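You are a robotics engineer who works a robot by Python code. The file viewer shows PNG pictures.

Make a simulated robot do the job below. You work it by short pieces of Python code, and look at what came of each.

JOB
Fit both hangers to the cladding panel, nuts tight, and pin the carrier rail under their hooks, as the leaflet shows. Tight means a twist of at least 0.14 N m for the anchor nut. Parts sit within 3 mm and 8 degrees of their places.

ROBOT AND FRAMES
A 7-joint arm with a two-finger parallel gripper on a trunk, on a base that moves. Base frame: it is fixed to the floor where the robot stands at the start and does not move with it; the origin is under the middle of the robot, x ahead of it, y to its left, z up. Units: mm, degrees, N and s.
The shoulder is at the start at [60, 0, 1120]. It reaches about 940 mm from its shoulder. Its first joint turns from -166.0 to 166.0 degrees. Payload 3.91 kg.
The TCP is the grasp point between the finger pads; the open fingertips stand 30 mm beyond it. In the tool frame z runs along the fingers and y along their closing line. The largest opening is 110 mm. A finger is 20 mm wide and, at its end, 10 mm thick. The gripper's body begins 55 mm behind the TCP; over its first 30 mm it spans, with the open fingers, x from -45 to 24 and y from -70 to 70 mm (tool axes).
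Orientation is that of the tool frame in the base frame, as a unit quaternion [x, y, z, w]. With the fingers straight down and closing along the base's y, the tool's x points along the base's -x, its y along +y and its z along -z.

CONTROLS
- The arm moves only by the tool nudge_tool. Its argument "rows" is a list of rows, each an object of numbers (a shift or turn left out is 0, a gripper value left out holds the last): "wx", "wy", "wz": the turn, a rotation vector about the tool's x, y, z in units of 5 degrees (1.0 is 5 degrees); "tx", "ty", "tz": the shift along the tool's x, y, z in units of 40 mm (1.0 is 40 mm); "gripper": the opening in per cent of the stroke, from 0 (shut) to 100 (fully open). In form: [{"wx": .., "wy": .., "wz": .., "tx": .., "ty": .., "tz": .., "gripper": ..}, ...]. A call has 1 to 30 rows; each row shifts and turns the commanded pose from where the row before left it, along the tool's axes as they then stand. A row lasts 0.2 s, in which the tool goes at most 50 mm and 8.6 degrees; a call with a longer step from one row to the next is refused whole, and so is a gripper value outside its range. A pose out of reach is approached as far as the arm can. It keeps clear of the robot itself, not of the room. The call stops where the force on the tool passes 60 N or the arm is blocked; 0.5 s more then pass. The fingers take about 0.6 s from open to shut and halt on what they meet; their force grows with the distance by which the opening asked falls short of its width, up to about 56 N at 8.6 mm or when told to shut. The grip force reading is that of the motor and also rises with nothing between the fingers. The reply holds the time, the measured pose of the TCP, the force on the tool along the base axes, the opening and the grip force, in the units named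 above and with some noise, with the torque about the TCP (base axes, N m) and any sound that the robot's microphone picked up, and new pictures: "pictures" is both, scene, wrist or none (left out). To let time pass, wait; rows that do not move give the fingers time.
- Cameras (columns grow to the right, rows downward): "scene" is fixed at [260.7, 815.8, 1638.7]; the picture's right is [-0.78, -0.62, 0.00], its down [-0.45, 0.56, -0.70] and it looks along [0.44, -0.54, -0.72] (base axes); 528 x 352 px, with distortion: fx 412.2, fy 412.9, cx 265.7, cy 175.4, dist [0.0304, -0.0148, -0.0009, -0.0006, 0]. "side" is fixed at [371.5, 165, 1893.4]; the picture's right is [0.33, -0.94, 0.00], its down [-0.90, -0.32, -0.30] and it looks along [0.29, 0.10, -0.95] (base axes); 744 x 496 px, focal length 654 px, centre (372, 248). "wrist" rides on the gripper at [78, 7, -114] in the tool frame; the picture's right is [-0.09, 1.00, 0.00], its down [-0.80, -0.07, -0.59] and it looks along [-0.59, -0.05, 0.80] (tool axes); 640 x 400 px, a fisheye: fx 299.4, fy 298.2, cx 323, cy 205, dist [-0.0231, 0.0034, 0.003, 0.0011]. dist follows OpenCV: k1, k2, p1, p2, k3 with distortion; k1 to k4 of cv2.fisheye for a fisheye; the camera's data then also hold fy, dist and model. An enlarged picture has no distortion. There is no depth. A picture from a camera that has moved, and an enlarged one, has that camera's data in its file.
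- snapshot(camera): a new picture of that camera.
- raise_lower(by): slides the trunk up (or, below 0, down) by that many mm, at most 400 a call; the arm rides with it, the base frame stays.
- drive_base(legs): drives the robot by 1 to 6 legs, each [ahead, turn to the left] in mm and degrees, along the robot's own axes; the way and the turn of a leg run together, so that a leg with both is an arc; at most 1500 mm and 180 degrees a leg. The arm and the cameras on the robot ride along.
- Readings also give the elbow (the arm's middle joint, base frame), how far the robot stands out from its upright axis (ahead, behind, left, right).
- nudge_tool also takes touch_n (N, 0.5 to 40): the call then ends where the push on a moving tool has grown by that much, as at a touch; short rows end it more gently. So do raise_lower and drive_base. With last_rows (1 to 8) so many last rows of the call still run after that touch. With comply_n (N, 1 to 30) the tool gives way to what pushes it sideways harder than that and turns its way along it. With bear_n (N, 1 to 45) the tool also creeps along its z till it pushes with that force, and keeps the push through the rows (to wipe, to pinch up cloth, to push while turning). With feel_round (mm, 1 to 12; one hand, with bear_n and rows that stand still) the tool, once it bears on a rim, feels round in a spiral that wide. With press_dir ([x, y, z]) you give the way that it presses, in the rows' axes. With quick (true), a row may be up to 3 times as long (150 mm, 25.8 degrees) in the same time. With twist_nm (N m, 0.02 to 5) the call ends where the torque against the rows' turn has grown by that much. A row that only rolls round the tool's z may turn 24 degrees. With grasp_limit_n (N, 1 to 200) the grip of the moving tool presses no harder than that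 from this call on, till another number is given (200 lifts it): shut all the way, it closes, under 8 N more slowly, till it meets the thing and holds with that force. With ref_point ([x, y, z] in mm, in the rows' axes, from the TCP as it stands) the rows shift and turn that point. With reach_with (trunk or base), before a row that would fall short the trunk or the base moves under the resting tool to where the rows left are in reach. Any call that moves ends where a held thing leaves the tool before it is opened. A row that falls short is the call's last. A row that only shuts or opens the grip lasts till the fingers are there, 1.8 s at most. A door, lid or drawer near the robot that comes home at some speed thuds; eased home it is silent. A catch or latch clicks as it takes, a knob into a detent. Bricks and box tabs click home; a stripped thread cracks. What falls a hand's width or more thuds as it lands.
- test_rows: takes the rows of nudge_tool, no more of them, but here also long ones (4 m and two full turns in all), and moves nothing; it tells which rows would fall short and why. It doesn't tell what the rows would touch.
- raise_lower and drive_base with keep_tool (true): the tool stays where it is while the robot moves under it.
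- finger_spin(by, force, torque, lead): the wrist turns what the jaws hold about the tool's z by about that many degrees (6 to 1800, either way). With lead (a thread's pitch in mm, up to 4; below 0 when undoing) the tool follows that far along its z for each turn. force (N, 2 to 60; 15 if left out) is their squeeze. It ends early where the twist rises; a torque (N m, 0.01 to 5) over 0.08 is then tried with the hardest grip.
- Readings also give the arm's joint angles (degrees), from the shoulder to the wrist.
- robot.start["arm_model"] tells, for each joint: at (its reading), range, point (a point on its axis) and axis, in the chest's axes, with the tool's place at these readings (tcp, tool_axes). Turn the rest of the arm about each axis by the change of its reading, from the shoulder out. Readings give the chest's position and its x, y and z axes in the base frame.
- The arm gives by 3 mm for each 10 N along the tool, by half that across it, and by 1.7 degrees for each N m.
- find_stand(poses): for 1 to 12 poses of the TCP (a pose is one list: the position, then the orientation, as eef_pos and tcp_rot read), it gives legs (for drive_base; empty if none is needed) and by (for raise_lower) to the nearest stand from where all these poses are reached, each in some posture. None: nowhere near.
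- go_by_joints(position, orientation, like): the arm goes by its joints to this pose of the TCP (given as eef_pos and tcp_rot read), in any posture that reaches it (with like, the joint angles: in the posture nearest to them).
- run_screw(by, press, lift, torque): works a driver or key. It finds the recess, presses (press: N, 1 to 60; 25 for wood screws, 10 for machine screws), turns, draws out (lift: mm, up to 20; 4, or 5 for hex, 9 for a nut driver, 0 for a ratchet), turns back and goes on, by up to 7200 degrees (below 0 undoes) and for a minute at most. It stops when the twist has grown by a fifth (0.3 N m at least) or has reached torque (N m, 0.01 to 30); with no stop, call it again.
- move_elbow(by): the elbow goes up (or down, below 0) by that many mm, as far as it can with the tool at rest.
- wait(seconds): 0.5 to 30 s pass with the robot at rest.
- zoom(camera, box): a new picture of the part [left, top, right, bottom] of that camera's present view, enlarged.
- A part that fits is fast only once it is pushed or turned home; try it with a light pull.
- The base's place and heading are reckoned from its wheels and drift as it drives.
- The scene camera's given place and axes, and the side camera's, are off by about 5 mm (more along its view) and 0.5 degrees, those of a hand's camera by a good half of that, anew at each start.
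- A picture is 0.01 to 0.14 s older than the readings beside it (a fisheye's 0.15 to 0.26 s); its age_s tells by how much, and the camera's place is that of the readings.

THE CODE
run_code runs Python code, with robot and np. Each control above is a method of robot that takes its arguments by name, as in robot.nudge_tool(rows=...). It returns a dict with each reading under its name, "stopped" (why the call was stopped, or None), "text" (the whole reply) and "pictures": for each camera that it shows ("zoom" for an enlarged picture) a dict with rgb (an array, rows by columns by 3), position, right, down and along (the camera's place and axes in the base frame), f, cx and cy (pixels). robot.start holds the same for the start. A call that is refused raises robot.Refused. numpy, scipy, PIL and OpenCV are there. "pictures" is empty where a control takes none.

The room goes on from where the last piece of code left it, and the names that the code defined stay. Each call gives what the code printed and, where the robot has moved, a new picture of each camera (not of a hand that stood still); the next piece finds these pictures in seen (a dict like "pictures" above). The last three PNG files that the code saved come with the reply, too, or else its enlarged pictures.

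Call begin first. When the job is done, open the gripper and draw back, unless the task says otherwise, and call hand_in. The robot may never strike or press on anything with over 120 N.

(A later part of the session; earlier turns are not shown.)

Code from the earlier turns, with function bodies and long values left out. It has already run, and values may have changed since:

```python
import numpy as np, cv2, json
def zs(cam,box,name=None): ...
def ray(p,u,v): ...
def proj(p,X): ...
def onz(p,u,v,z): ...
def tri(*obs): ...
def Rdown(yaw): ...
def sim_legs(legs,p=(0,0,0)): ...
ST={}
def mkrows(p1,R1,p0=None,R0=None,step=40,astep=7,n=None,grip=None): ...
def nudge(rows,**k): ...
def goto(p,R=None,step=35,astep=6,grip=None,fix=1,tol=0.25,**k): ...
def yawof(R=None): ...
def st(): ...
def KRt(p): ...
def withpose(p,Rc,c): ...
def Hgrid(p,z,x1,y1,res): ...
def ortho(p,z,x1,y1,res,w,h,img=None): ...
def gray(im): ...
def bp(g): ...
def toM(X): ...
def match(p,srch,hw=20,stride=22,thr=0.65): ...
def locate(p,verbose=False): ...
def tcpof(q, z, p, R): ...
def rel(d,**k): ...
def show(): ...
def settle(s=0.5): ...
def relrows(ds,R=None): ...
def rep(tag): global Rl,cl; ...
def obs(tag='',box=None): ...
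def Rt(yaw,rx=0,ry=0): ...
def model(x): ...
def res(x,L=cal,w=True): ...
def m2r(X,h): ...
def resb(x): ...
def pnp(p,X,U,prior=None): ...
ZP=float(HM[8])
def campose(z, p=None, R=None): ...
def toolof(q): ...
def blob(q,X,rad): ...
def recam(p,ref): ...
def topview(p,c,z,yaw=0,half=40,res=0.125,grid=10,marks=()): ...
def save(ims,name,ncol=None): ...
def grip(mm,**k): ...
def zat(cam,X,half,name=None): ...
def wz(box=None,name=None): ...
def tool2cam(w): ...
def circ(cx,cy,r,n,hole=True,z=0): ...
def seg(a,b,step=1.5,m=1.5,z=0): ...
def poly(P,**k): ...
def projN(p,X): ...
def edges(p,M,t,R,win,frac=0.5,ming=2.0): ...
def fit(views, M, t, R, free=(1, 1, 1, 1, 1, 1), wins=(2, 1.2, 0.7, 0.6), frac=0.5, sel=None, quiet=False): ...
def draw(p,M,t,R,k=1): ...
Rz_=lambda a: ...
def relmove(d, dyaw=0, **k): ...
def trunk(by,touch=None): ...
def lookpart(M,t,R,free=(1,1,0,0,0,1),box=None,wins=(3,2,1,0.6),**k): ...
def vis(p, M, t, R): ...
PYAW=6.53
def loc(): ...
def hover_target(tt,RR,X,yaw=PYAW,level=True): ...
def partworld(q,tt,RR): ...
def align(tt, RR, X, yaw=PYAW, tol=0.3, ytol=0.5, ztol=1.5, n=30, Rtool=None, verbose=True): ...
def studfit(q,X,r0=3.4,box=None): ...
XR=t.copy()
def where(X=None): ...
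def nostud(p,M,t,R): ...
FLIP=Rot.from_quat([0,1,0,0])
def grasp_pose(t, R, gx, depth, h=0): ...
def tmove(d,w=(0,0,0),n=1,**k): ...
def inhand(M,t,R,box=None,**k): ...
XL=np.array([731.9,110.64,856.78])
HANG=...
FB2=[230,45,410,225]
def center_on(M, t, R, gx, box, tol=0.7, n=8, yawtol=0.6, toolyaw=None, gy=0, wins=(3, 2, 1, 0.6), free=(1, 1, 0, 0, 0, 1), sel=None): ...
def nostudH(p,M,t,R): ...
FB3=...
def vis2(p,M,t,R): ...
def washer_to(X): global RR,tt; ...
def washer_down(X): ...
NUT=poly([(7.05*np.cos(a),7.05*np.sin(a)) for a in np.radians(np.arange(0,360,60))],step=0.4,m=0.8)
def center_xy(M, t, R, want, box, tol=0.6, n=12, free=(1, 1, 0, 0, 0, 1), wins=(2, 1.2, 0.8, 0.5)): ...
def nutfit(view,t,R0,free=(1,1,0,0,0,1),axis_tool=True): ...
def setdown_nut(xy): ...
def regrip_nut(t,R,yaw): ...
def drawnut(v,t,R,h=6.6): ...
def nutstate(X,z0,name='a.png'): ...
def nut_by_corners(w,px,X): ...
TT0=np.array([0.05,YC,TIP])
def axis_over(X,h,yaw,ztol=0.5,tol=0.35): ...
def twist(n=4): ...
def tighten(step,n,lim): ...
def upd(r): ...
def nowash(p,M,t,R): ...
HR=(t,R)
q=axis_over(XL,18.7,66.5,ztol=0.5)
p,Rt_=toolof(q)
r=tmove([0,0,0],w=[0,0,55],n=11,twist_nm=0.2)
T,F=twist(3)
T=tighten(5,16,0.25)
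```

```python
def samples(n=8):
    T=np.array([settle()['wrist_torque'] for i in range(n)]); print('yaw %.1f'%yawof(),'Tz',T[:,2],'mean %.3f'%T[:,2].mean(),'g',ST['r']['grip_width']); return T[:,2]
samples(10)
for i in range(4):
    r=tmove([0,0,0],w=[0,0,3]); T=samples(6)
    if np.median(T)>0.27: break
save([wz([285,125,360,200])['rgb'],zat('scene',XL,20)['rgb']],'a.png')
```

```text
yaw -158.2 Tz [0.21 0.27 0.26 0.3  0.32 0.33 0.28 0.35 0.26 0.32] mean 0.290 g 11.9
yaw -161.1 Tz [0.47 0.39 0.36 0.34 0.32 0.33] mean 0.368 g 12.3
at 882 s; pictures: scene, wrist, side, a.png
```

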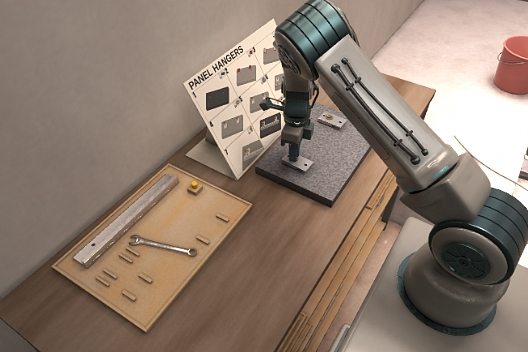

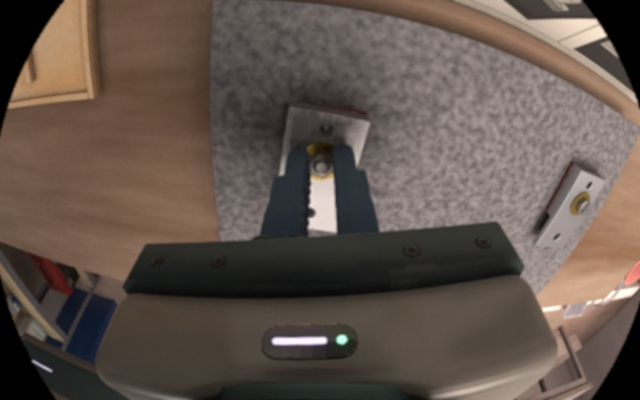

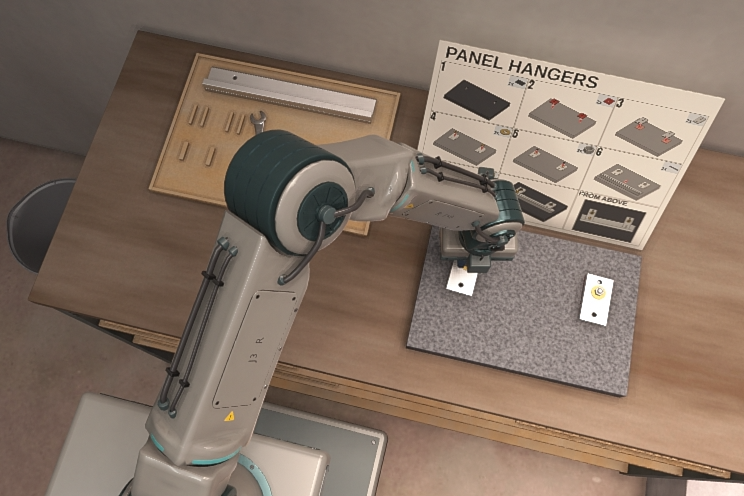

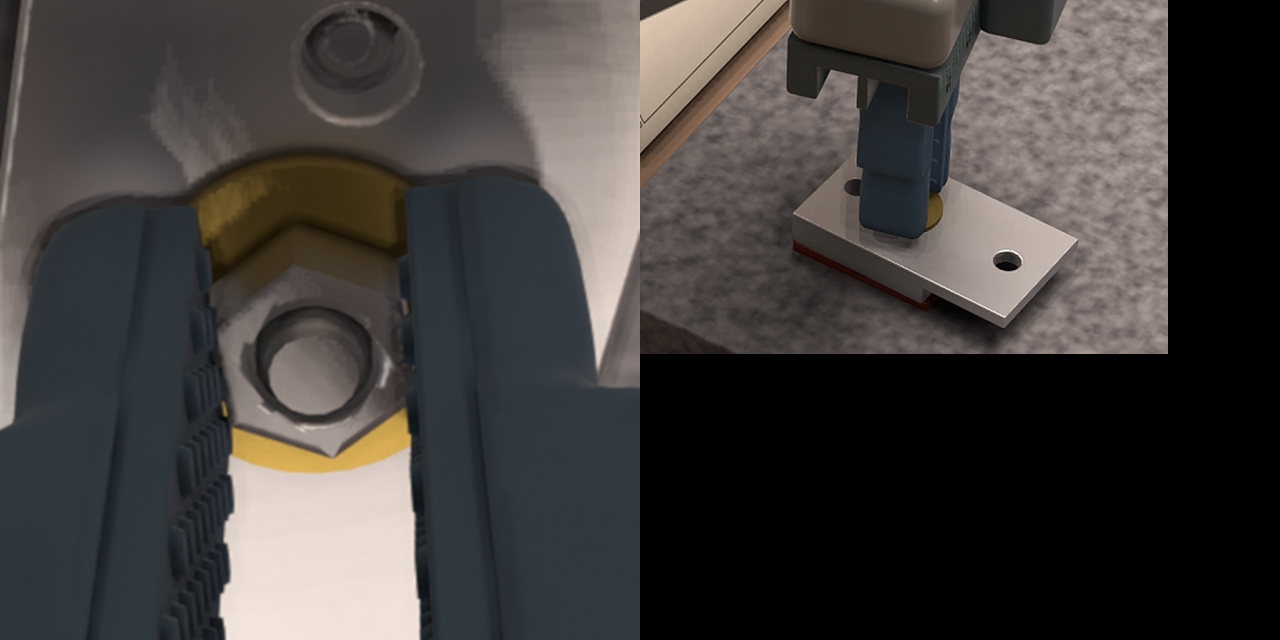

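```python
r=grip(26); r=trunk(16); r=goto([732,110,905],fix=0)
r=goto([732,110,905],Rdown(-80),fix=0); r=goto([740,112,900],Rdown(6.5),fix=0,grip=56)
q=loc(); w=recam(wz(FB2),q)
t,R=fit([w],HANG,[XL[0],XL[1],ZP+15],Rz_(3.5),wins=(2,1,0.6),sel=nowash); print(t-XL,t[2]-ZP); HL=(t,R)
for H,X in ((HL,XL),(HR,XR)):
    ph=H[0]+H[1].apply([-39,0,0]); nom=X+Rz_(PYAW).apply([-39,0,0]); print('pin hole',ph,'off nominal',Rz_(-PYAW).apply(ph-nom)[:2])
c=zat('scene',XL+[-10,0,-10],18)
save([draw(w,HANG,t,R),zs('wrist',[285,100,360,175])['rgb'],c['rgb']],'a.png'); st()
# rail
sR1=zat('side',[935,630,825],41); cR1=zat('scene',[935,630,825],29); sR2=zat('side',[965,390,825],41); cR2=zat('scene',[965,390,825],29)
save([sR1['rgb'],sR2['rgb'],cR1['rgb'],cR2['rgb']],'b.png',2)
```

```text
fit n 182 med 0.046 t [731.8  111.38 846.23] yaw,pitch,roll [ 2.99 -0.35  0.06]
[ -0.1    0.74 -10.55] 14.800920754066965
pin hole [692.85 109.35 845.99] off nominal [0.06 3.16]
pin hole [ 717.52 -109.82  845.9 ] off nominal [-0.09  1.8 ]
p [740.  111.2 901.1] yaw 6.42 z [  0.22   0.13 -57.3 ] F [0.3, -0.1, 0.4] T [0.0, 0.02, 0.01] g 56.2 0.1 J [32.9, 49.0, 3.8, 97.6, -5.0, 33.5, -27.1]
at 891 s; pictures: scene, wrist, side, a.png, b.png
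```

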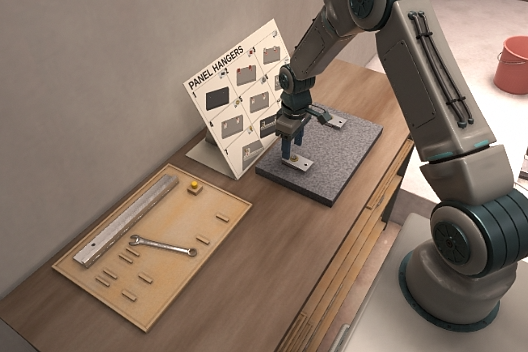

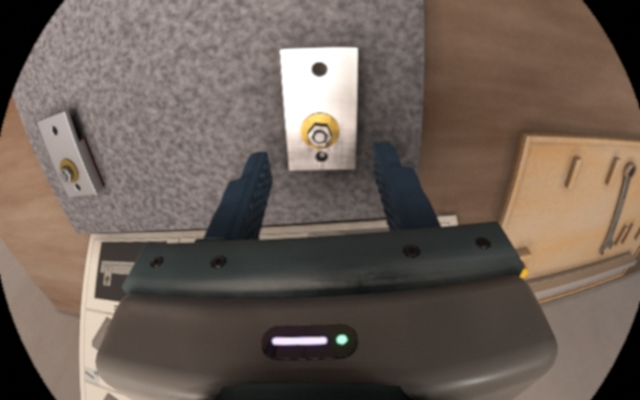

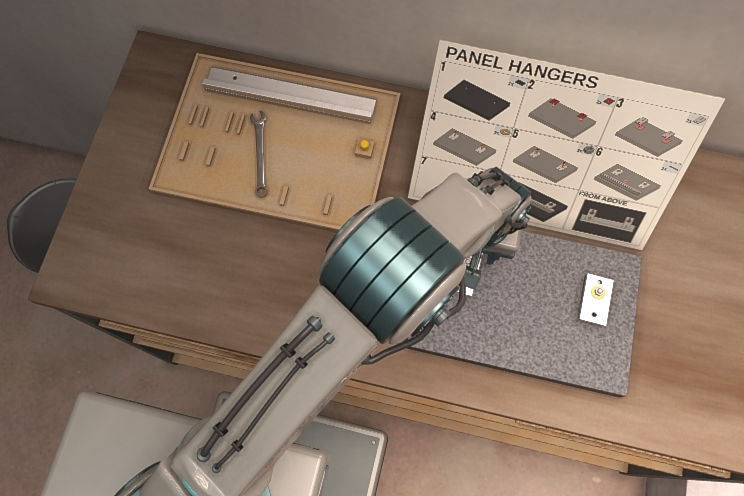

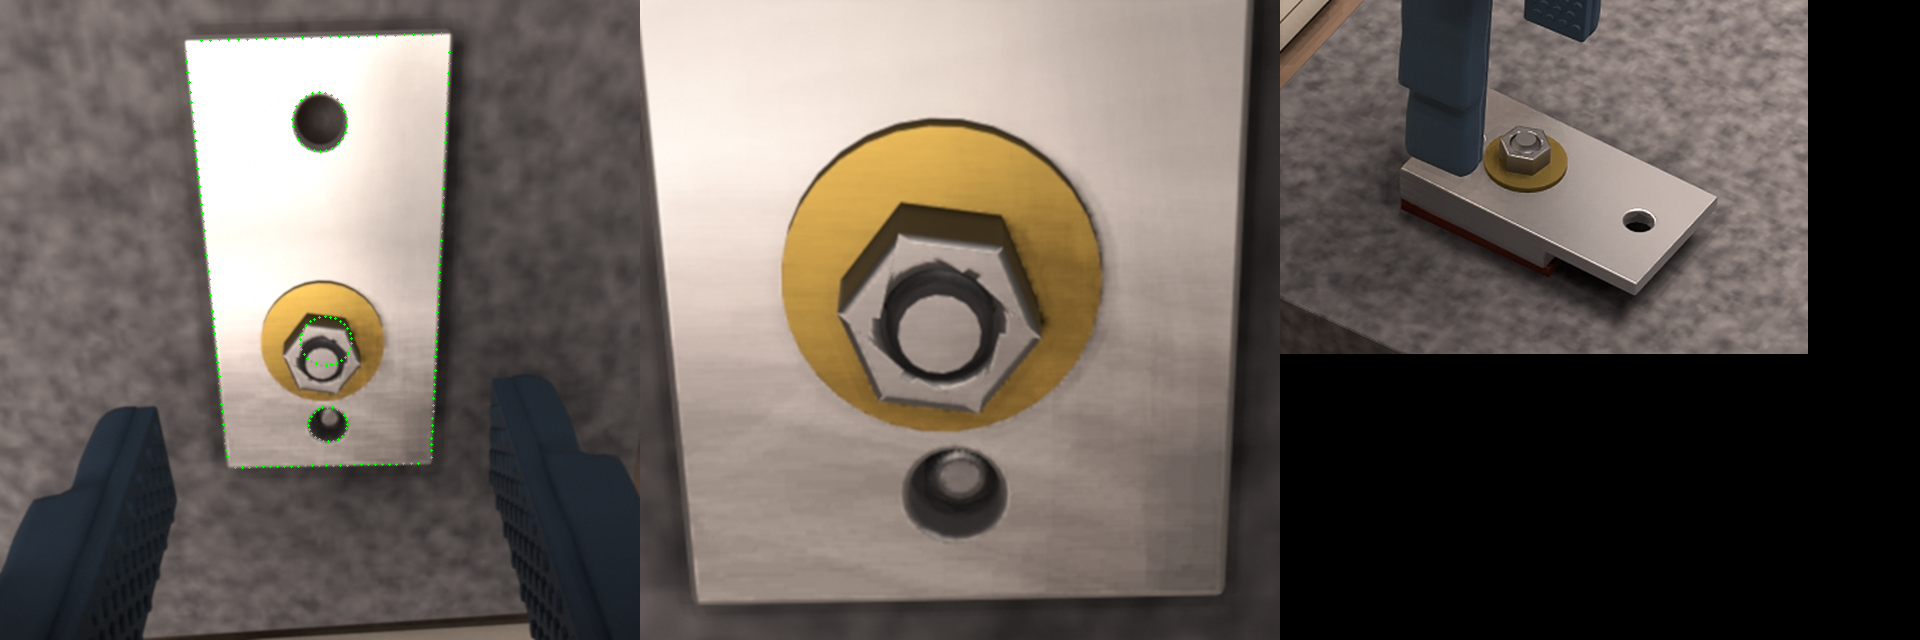

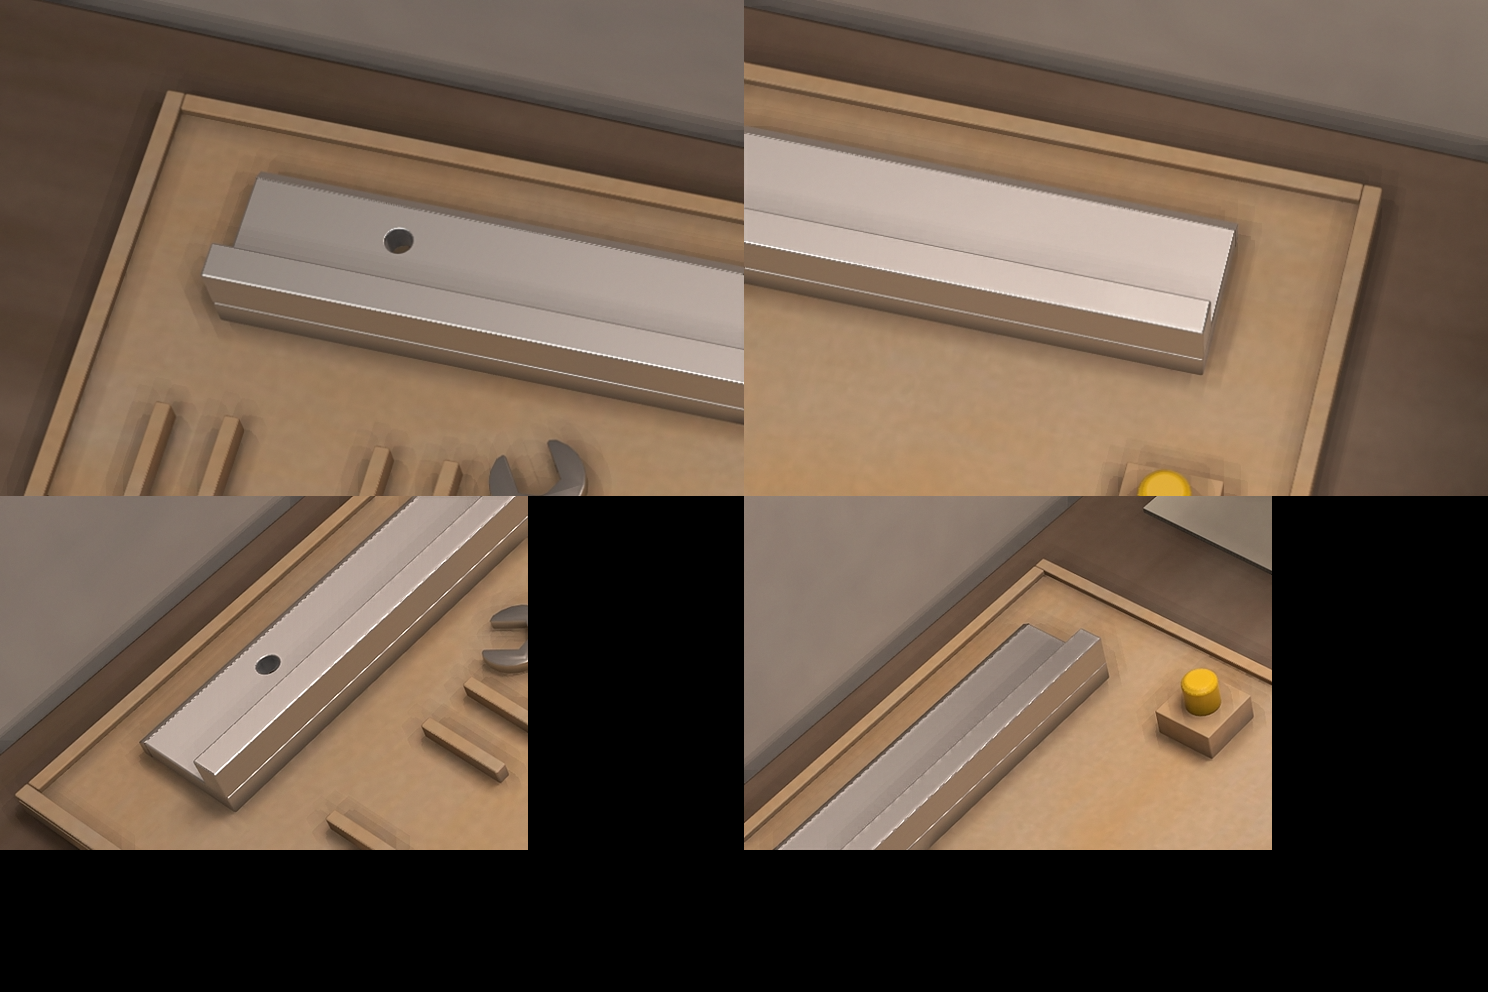

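```python
def hangerL(box=FB3,sel=None):
    q=loc(); w=recam(zs('wrist',box),q)
    def s(p,M,t,R):
        pt,Rt_=toolof(p); X=Rt_.inv().apply(R.apply(M[:,:3])+t-pt)
        return nowash(p,M,t,R)&~((np.abs(M[:,1])>20)&(X[:,0]<13)&(X[:,0]>-25))&(X[:,0]>-45)
    t,R=fit([w],HANG,np.r_[HL[0][:2],846.23],Rz_(HL[1].as_euler('ZYX',degrees=True)[0]),free=(1,1,0,0,0,1),wins=(2,1,0.6),sel=s,quiet=True)
    ph=t+R.apply([-39,0,0]); nom=XL+Rz_(PYAW).apply([-39,0,0])
    print('hanger off',Rz_(-PYAW).apply(t-XL)[:2],'yaw %.2f'%R.as_euler('ZYX',degrees=True)[0],'pin hole off',Rz_(-PYAW).apply(ph-nom)[:2],'tool yaw %.2f'%yawof(toolof(q)[1]),'F',ST['r']['mean force'],'T',ST['r']['wrist_torque'])
    return q,w,t,R
G0=HL[0]+HL[1].apply([-22,0,0])
pg=np.r_[G0[:2],ZP+32]-Rdown(3).apply(TT0)
r=goto(pg,Rdown(3.0),fix=0,grip=52)
q=align(TT0,FLIP,[G0[0],G0[1],ZP+28],tol=0.5,Rtool=Rdown(3.0),ytol=0.4,verbose=False)
r=trunk(-21,touch=4)
q,w,t,R=hangerL(); print('tips',(toolof(q)[0]+toolof(q)[1].apply(TT0))-[G0[0],G0[1],ZP])
r=grip(0,grasp_limit_n=200); q,w,t,R=hangerL()
save([draw(w,HANG,t,R),zat('scene',XL,20)['rgb']],'a.png')
```

```text
hanger off [0.07 0.7 ] yaw 2.92 pin hole off [0.15 3.15] tool yaw 2.81 F [0.18, 0.19, -0.04] T [0.0, 0.01, 0.04]
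tips [ 0.31 -0.33  8.02]
hanger off [-0.23  0.69] yaw 2.95 pin hole off [-0.16  3.13] tool yaw 2.87 F [1.66, 1.58, 0.57] T [0.15, -0.18, 0.02]
at 898 s; pictures: scene, wrist, side, a.png
```

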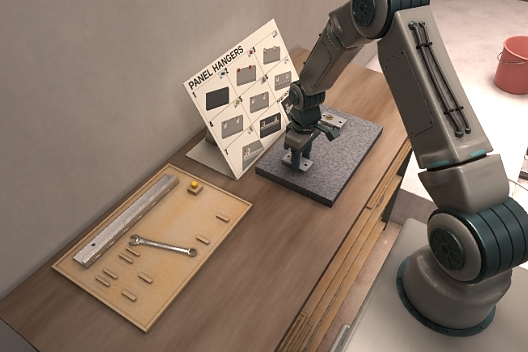

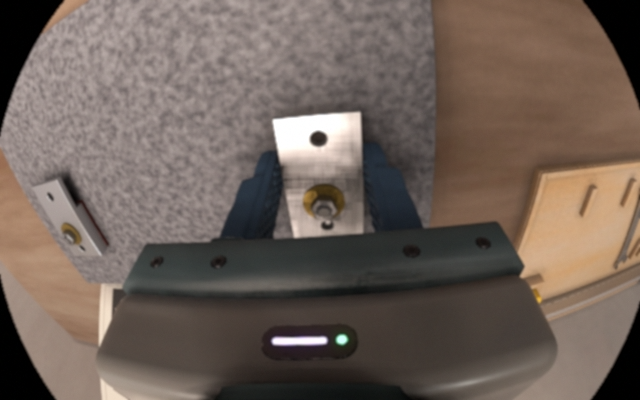

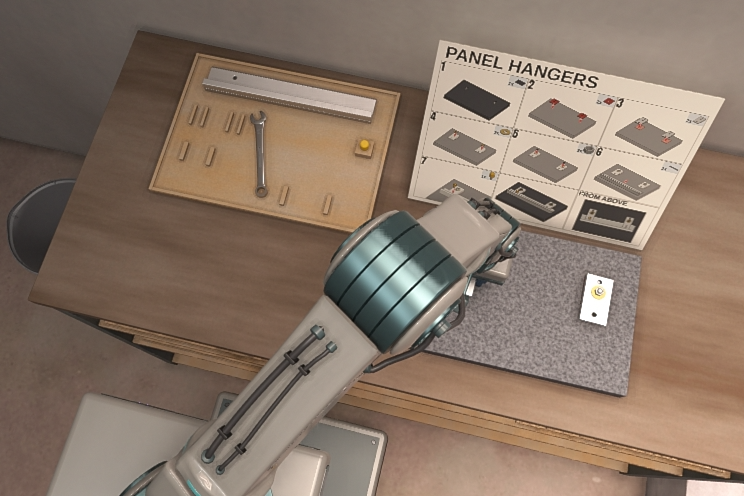

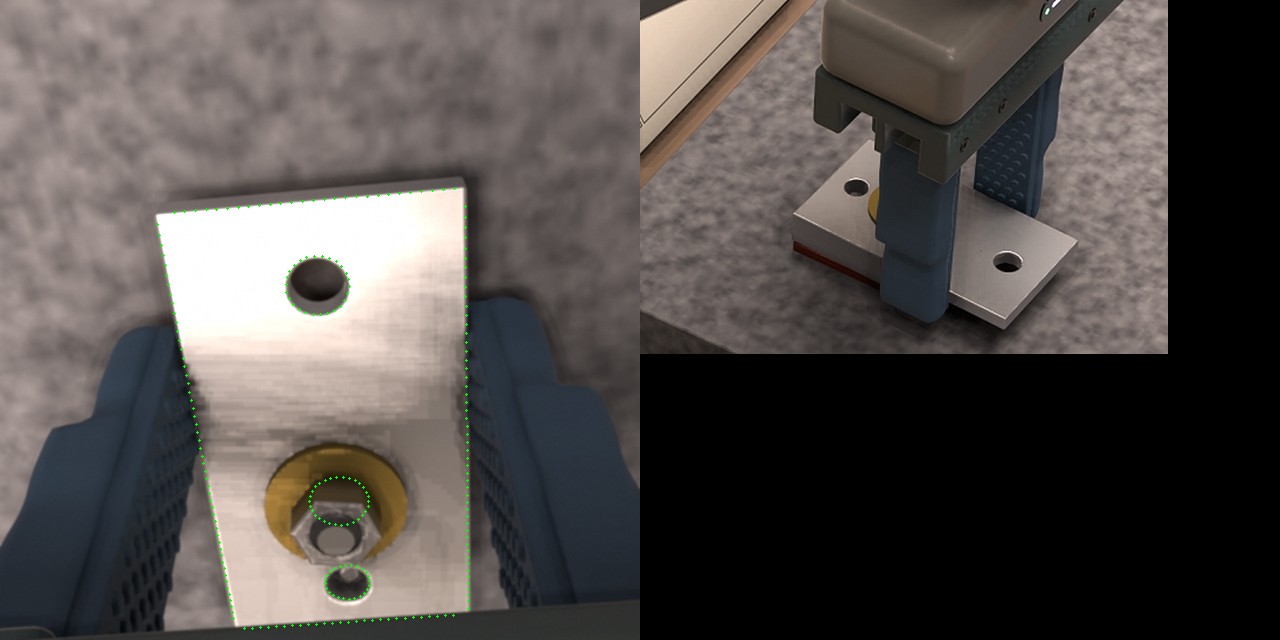

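```python
for i in range(3):
    r=tmove([0,-1.05,0],w=[0,0,-1.1]); q,w,t,R=hangerL()
    F=np.array(ST['r']['mean force'])
    if np.hypot(*F[:2])>14 or abs(ST['r']['wrist_torque'][2])>0.7 or R.as_euler('ZYX',degrees=True)[0]>6: break
save([draw(w,HANG,t,R),zat('scene',XL,20)['rgb']],'a.png')
```

```text
hanger off [-0.27  0.66] yaw 3.49 pin hole off [-0.21  2.73] tool yaw 3.43 F [1.44, 3.08, -0.04] T [0.01, -0.09, -0.12]
hanger off [-0.27  0.56] yaw 4.61 pin hole off [-0.24  1.87] tool yaw 4.52 F [-0.5, 5.07, -0.03] T [0.13, -0.23, -0.2]
hanger off [-0.3   0.44] yaw 5.92 pin hole off [-0.3   0.85] tool yaw 5.76 F [-0.04, 5.06, -0.27] T [-0.01, -0.12, -0.21]
at 901 s; pictures: scene, wrist, side, a.png
```

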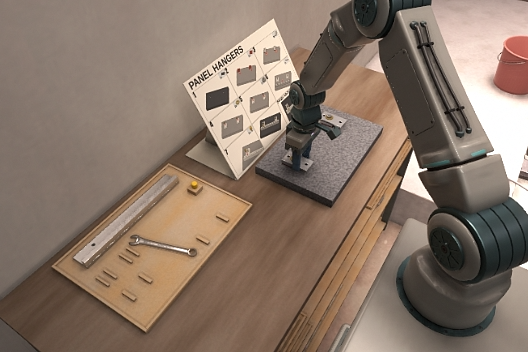

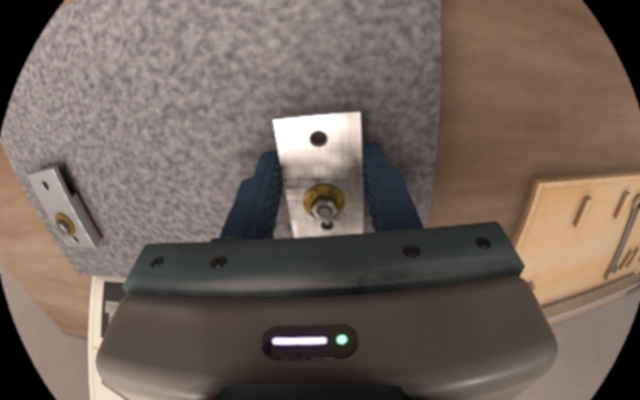

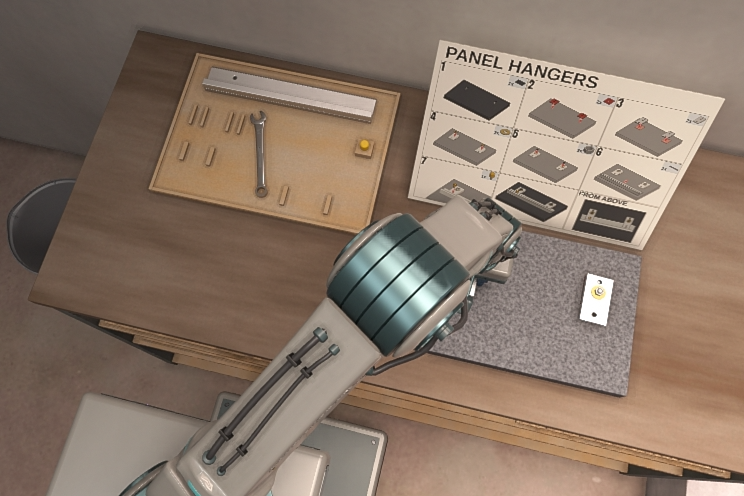

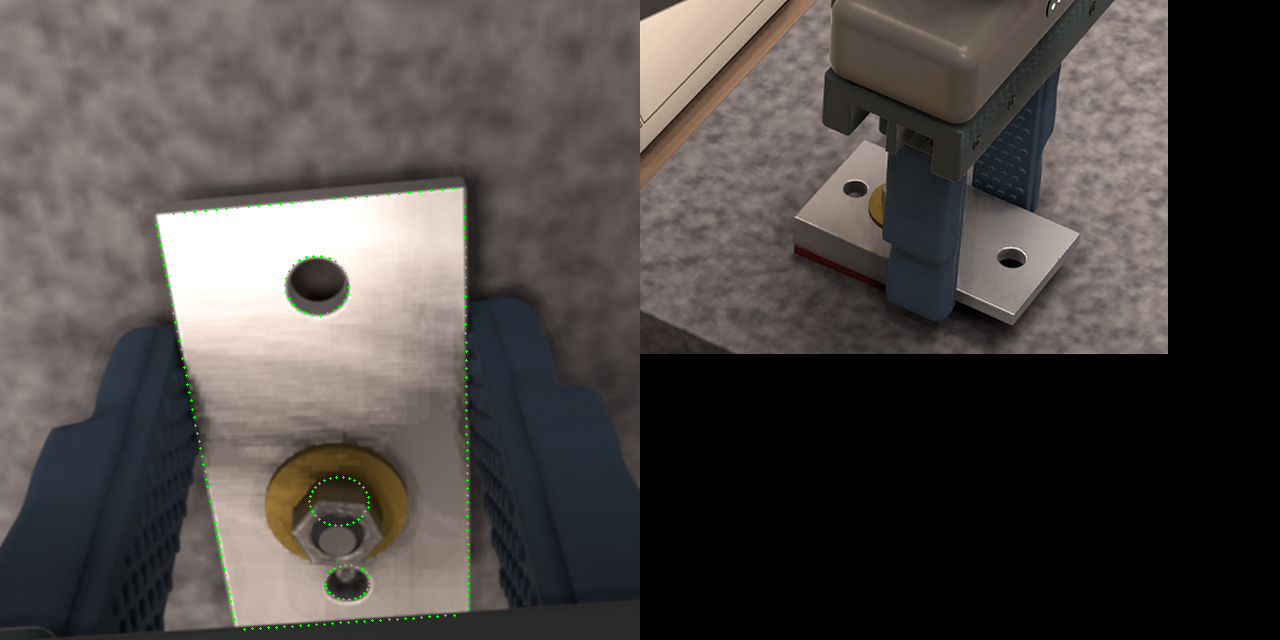

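```python
q,w,t,R=hangerL()
if R.as_euler('ZYX',degrees=True)[0]<6.4:
    r=tmove([0,-0.3,0],w=[0,0,-0.6]); q,w,t,R=hangerL()
r=grip(54); r=trunk(24); r=goto([740,112,900],Rdown(6.5),fix=0)
q=loc(); w=recam(wz(FB2),q)
t,R=fit([w],HANG,[XL[0],XL[1],ZP+15],Rz_(6.3),wins=(2,1,0.6),sel=nowash); print(t-XL,t[2]-ZP); HL=(t,R)
ph=t+R.apply([-39,0,0]); print('pin hole',ph,Rz_(-PYAW).apply(ph-XL-Rz_(PYAW).apply([-39,0,0]))[:2])
wn=recam(zs('wrist',[285,100,360,175]),q); tn,Rn=nutfit(wn,[XL[0],XL[1],ZP+23.4],Rz_(0))
save([draw(w,HANG,t,R),draw(wn,NUT,tn,Rn)],'a.png')
```

```text
hanger off [-0.31  0.38] yaw 6.34 pin hole off [-0.31  0.51] tool yaw 6.20 F [-0.15, 4.78, -0.06] T [0.0, -0.11, -0.04]
hanger off [-0.32  0.34] yaw 6.66 pin hole off [-0.32  0.25] tool yaw 6.71 F [-0.57, 5.04, -0.26] T [-0.02, -0.13, 0.0]
fit n 182 med 0.030 t [731.8  110.89 846.35] yaw,pitch,roll [ 7.08 -0.48  0.59]
[ -0.1    0.25 -10.43] 14.922865019183632
pin hole [693.1  106.08 846.02] [-0.07 -0.11]
nut 84 [731.97 110.66 854.83] yaw mod 60: 26.3
at 906 s; pictures: scene, wrist, side, a.png
```

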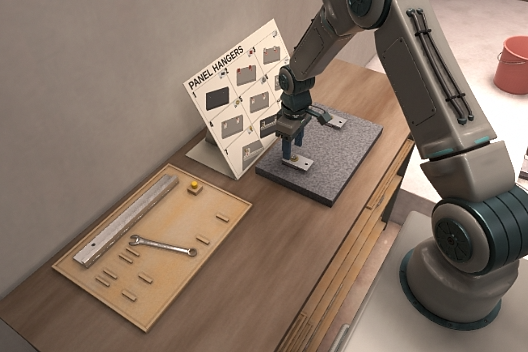

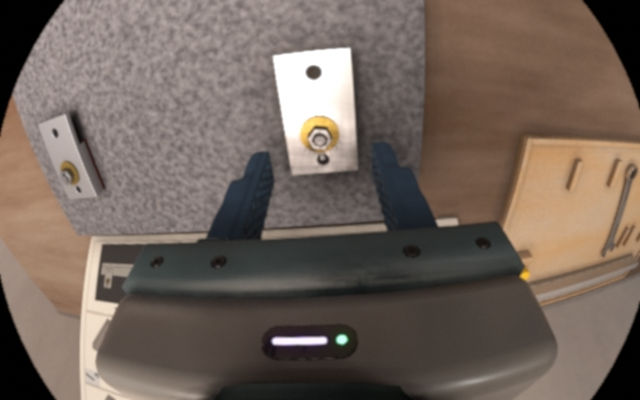

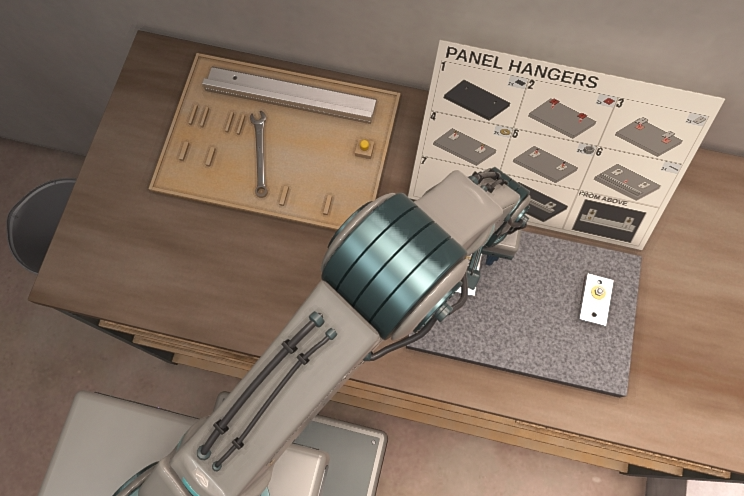

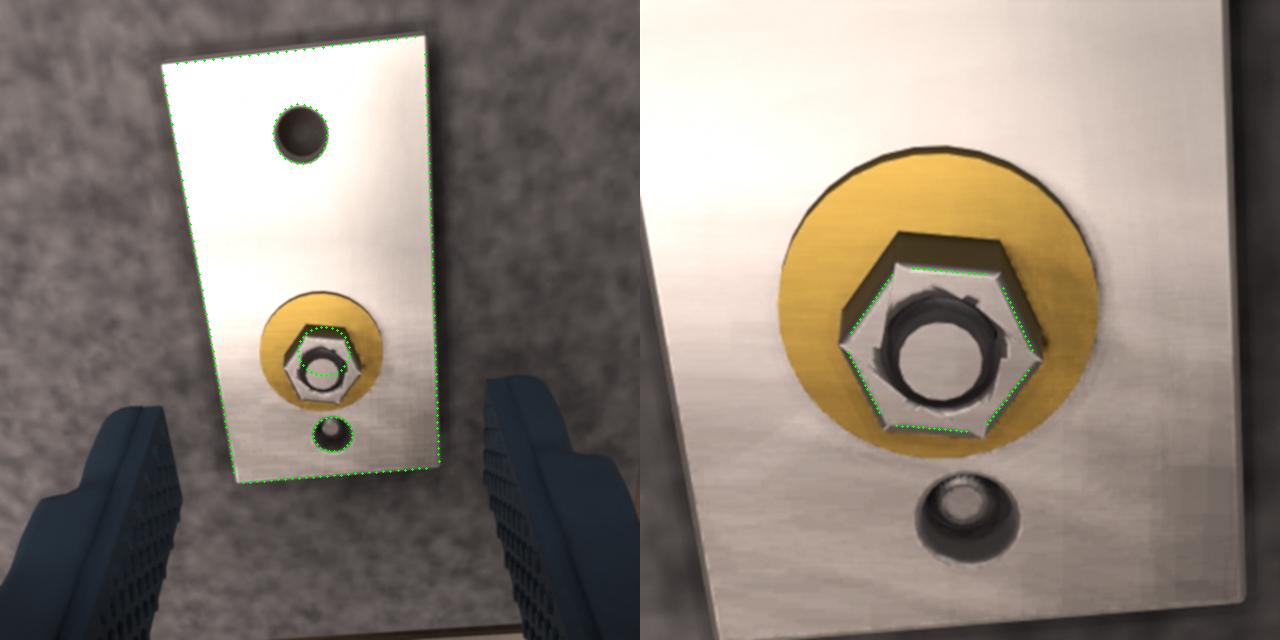

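```python
r=goto([732,110.6,893],Rdown(26.3),fix=0,grip=23)
q=align(TT0,FLIP,[XL[0],XL[1],ZP+30],tol=0.5,Rtool=Rdown(26.3),ytol=0.6,verbose=False)
relmove([0,0,-10.5])
q=axis_over(XL,18.6,26.3,ztol=0.5)
def hq():
    q=loc(); w=recam(zs('wrist',[215,45,425,235]),q)
    def s(p,M,t,R):
        pt,Rt_=toolof(p); X=Rt_.inv().apply(R.apply(M[:,:3])+t-pt); return (X[:,0]>14)&nowash(p,M,t,R)
    t,R=fit([w],HANG,np.r_[HQ[0][:2],846.3],Rz_(HQ[1].as_euler('ZYX',degrees=True)[0]),free=(1,1,0,0,0,1),wins=(2,1,0.6),sel=s,quiet=True)
    print('   hanger yaw %.2f'%R.as_euler('ZYX',degrees=True)[0],'pin hole',(t+R.apply([-39,0,0]))[:2],'tool yaw %.2f'%yawof(toolof(q)[1])); return w,t,R
HQ=HL
hq()
r=grip(0,grasp_limit_n=200); samples(2); hq()
for i in range(4):
    r=tmove([0,0,0],w=[0,0,2.5]); T=samples(3); w,t,R=hq()
    if np.mean(T)>0.25: break
save([draw(w,HANG,t,R),wz([285,125,360,200])['rgb']],'a.png')
```

```text
hanger yaw 7.06 pin hole [692.97 106.23] tool yaw 26.27
yaw 26.2 Tz [-0.02  0.04] mean 0.010 g 12.1
   hanger yaw 7.06 pin hole [692.97 106.22] tool yaw 26.30
yaw 23.9 Tz [0.21 0.17 0.09] mean 0.157 g 12.2
   hanger yaw 6.88 pin hole [692.95 106.26] tool yaw 23.98
yaw 22.0 Tz [0.46 0.34 0.35] mean 0.383 g 12.2
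   hanger yaw 6.87 pin hole [692.98 106.31] tool yaw 22.05
at 928 s; pictures: scene, wrist, side, a.png
```

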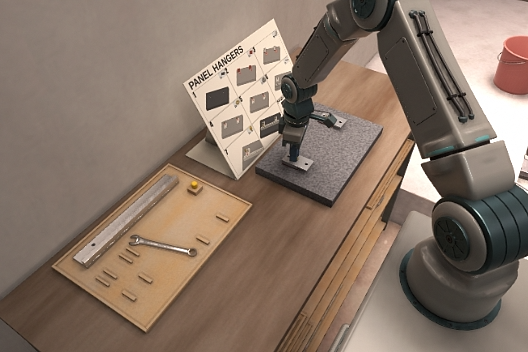

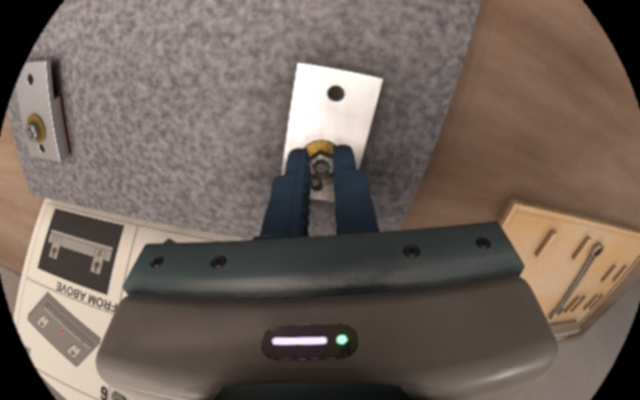

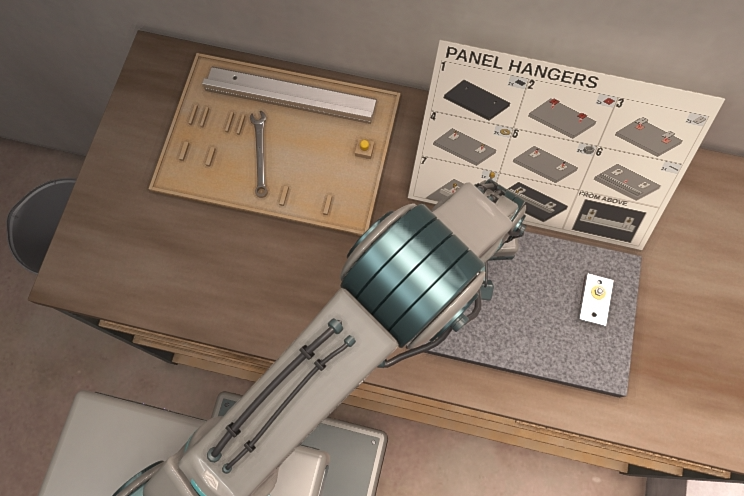

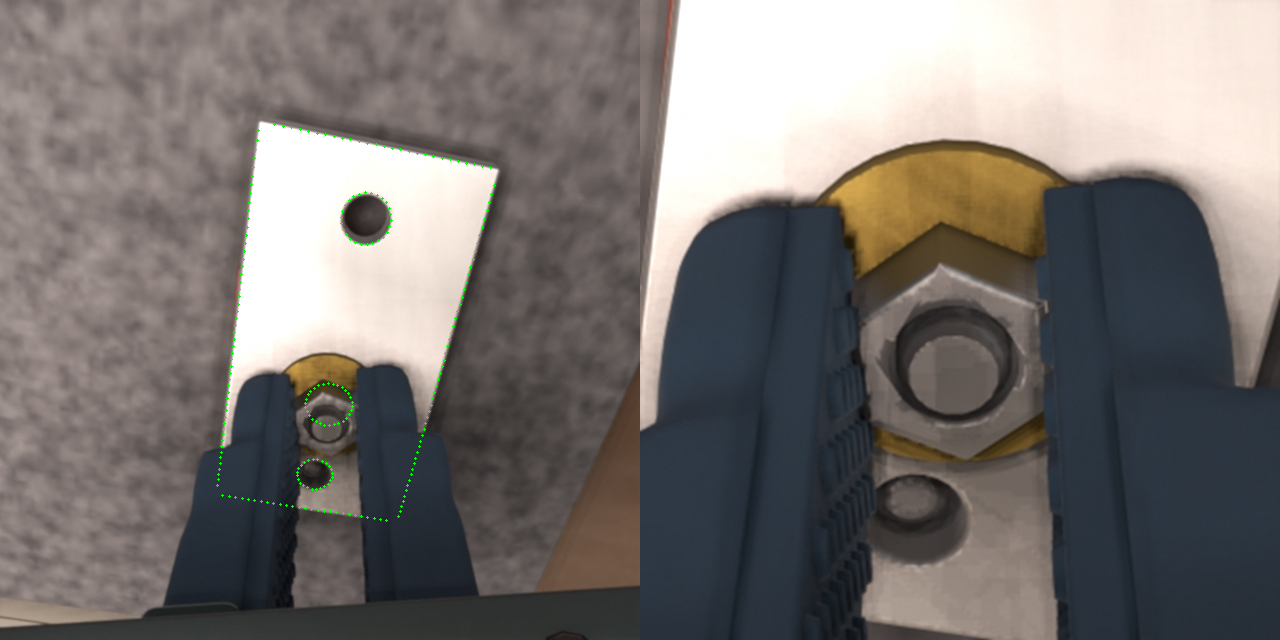

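```python
r=grip(26); r=trunk(16); r=goto([732,110,915],Rdown(6.5),fix=0)
def hangerX(H,X,box=FB3):
    q=loc(); w=recam(zs('wrist',box),q)
    def s(p,M,t,R):
        pt,Rt_=toolof(p); Y=Rt_.inv().apply(R.apply(M[:,:3])+t-pt)
        return nowash(p,M,t,R)&~((np.abs(M[:,1])>20)&(Y[:,0]<13)&(Y[:,0]>-25))&(Y[:,0]>-45)
    t,R=fit([w],HANG,np.r_[H[0][:2],846.25],Rz_(H[1].as_euler('ZYX',degrees=True)[0]),free=(1,1,0,0,0,1),wins=(2,1,0.6),sel=s,quiet=True)
    ph=t+R.apply([-39,0,0]); nom=X+Rz_(PYAW).apply([-39,0,0])
    print('hanger off',Rz_(-PYAW).apply(t-X)[:2],'yaw %.2f'%R.as_euler('ZYX',degrees=True)[0],'pin hole off',Rz_(-PYAW).apply(ph-nom)[:2],'tool yaw %.2f'%yawof(toolof(q)[1]),'F',ST['r']['mean force'],'T',ST['r']['wrist_torque'])
    return q,w,t,R
G0=HR[0]+HR[1].apply([-22,0,0])
pg=np.r_[G0[:2],ZP+32]-Rdown(4.2).apply(TT0)
r=goto(pg+[0,0,25],Rdown(4.2),fix=0,grip=52); r=goto(pg,Rdown(4.2),fix=0)
q=align(TT0,FLIP,[G0[0],G0[1],ZP+28],tol=0.5,Rtool=Rdown(4.2),ytol=0.4,verbose=False)
r=trunk(-21,touch=4)
q,w,t,R=hangerX(HR,XR); print('tips',(toolof(q)[0]+toolof(q)[1].apply(TT0))-[G0[0],G0[1],ZP])
if not r['stopped']:
    r=grip(0,grasp_limit_n=200); q,w,t,R=hangerX(HR,XR)
    for i in range(3):
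        r=tmove([0,-0.6,0],w=[0,0,-1.0]); q,w,t,R=hangerX(HR,XR)
        F=np.array(ST['r']['mean force'])
        if np.hypot(*F[:2])>14 or abs(ST['r']['wrist_torque'][2])>0.7 or R.as_euler('ZYX',degrees=True)[0]>5.8: break
    r=grip(54); r=trunk(24); r=goto([765,-106,900],Rdown(6.5),fix=0)
    q=loc(); w=recam(wz(FB2),q)
    t,R=fit([w],HANG,[XR[0],XR[1],ZP+15],Rz_(6.3),wins=(2,1,0.6),sel=nowash); print(t-XR,t[2]-ZP); HR=(t,R)
    wn=recam(zs('wrist',[285,100,360,175]),q); tn,Rn=nutfit(wn,[XR[0],XR[1],ZP+23.4],Rz_(0))
    save([draw(w,HANG,t,R),draw(wn,NUT,tn,Rn)],'a.png')
```

```text
NEW {'out of reach, approached as far as the arm can': 'row 1'}
hanger off [-0.11  0.28] yaw 4.25 pin hole off [-0.08  1.82] tool yaw 4.24 F [0.23, 0.13, 0.09] T [-0.01, 0.01, -0.01]
tips [ 0.17 -0.24  6.57]
hanger off [-0.39  0.23] yaw 4.32 pin hole off [-0.36  1.74] tool yaw 4.27 F [-0.9, 0.92, -2.22] T [-0.04, -0.04, 0.08]
hanger off [-0.4   0.25] yaw 4.70 pin hole off [-0.38  1.5 ] tool yaw 4.79 F [-1.43, 1.12, -0.17] T [0.02, -0.04, -0.18]
hanger off [-0.4   0.15] yaw 5.84 pin hole off [-0.39  0.61] tool yaw 5.78 F [0.89, 1.16, 0.37] T [0.01, -0.02, -0.18]
NEW {'out of reach, approached as far as the arm can': 'row 1'}
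fit n 182 med 0.040 t [ 756.37 -107.08  846.27] yaw,pitch,roll [ 6.16 -0.49  0.52]
[ -0.2    0.09 -10.48] 14.844281538208861
nut 81 [ 756.66 -107.12  854.83] yaw mod 60: 27.7
at 956 s; pictures: scene, wrist, side, a.png
```

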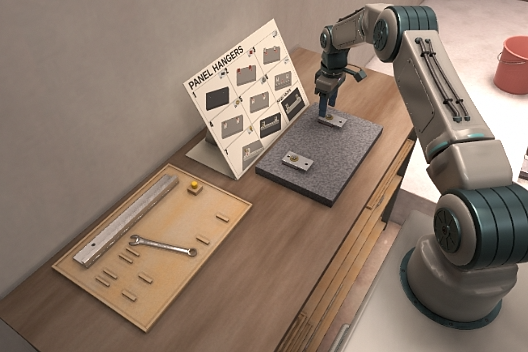

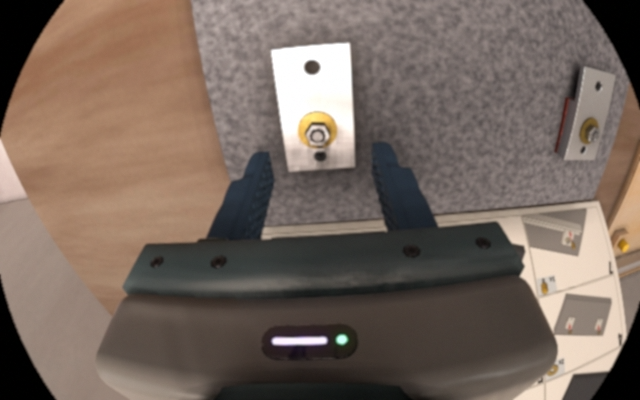

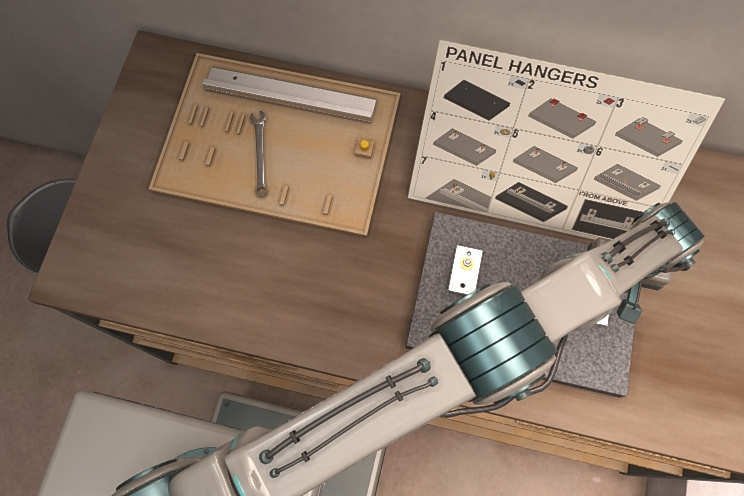

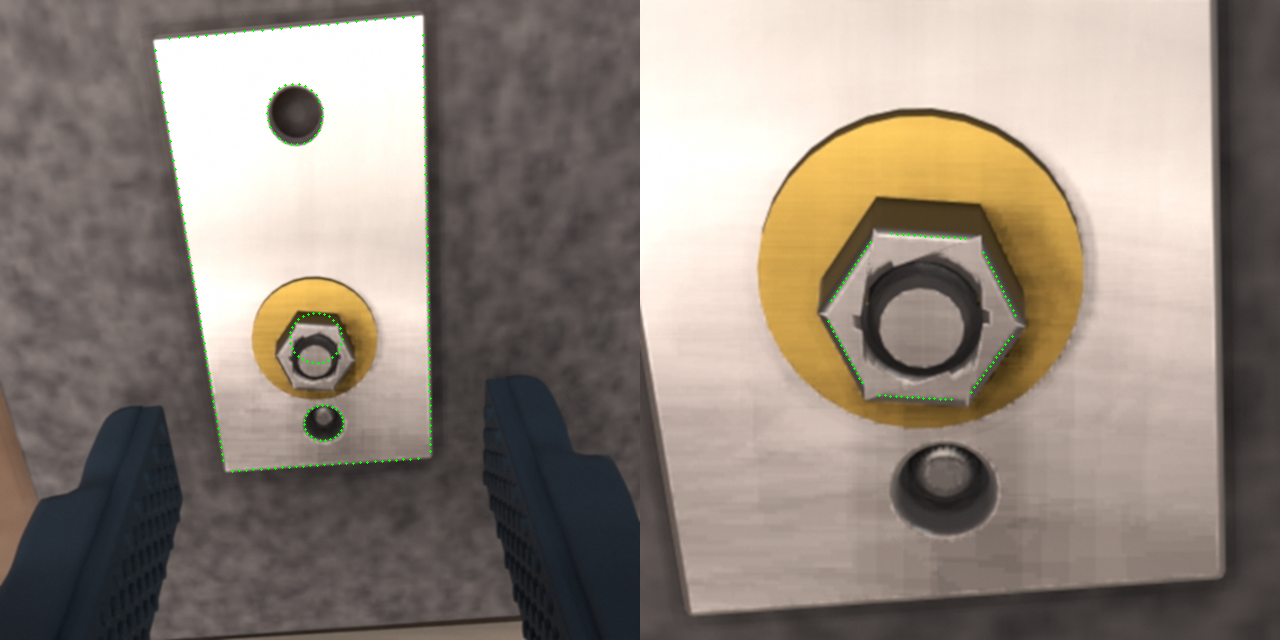

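```python
print(ST['r']['trunk travel left (down, up)'],ST['r']['chest position'],ST['r']['joint angles'])
if ST['r']['trunk travel left (down, up)'][1]<35:
    r=goto([760,-106,940],fix=0); r=trunk(-35); print(ST['r']['trunk travel left (down, up)'])
r=goto([756.6,-107.2,893],Rdown(27.7),fix=0,grip=23)
q=align(TT0,FLIP,[XR[0],XR[1],ZP+30],tol=0.5,Rtool=Rdown(27.7),ytol=0.6,verbose=False)
relmove([0,0,-10.5])
q=axis_over(XR,18.6,27.7,ztol=0.5)
HQ=HR; hq()
r=grip(0,grasp_limit_n=200); samples(2); hq()
for i in range(4):
    r=tmove([0,0,0],w=[0,0,2.2]); T=samples(3); w,t,R=hq()
    if np.mean(T)>0.28: break
save([draw(w,HANG,t,R),wz([285,125,360,200])['rgb']],'a.png')
```

```text
[-610.0, 0.0] [192.4, 326.3, 1164.6] [48.5, 68.4, 5.2, 56.2, -5.7, 55.8, -44.2]
[-575.0, 35.0]
   hanger yaw 6.12 pin hole [ 717.48 -111.13] tool yaw 27.37
yaw 27.9 Tz [-0.07 -0.08] mean -0.075 g 11.9
   hanger yaw 6.17 pin hole [ 717.5  -111.14] tool yaw 27.84
yaw 25.8 Tz [0.18 0.14 0.15] mean 0.157 g 11.9
   hanger yaw 6.10 pin hole [ 717.48 -111.09] tool yaw 25.81
yaw 23.7 Tz [0.22 0.32 0.19] mean 0.243 g 12.0
   hanger yaw 6.03 pin hole [ 717.51 -111.03] tool yaw 23.78
yaw 21.7 Tz [0.39 0.38 0.31] mean 0.360 g 12.1
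   hanger yaw 6.02 pin hole [ 717.51 -111.03] tool yaw 21.81
at 985 s; pictures: scene, wrist, side, a.png
```

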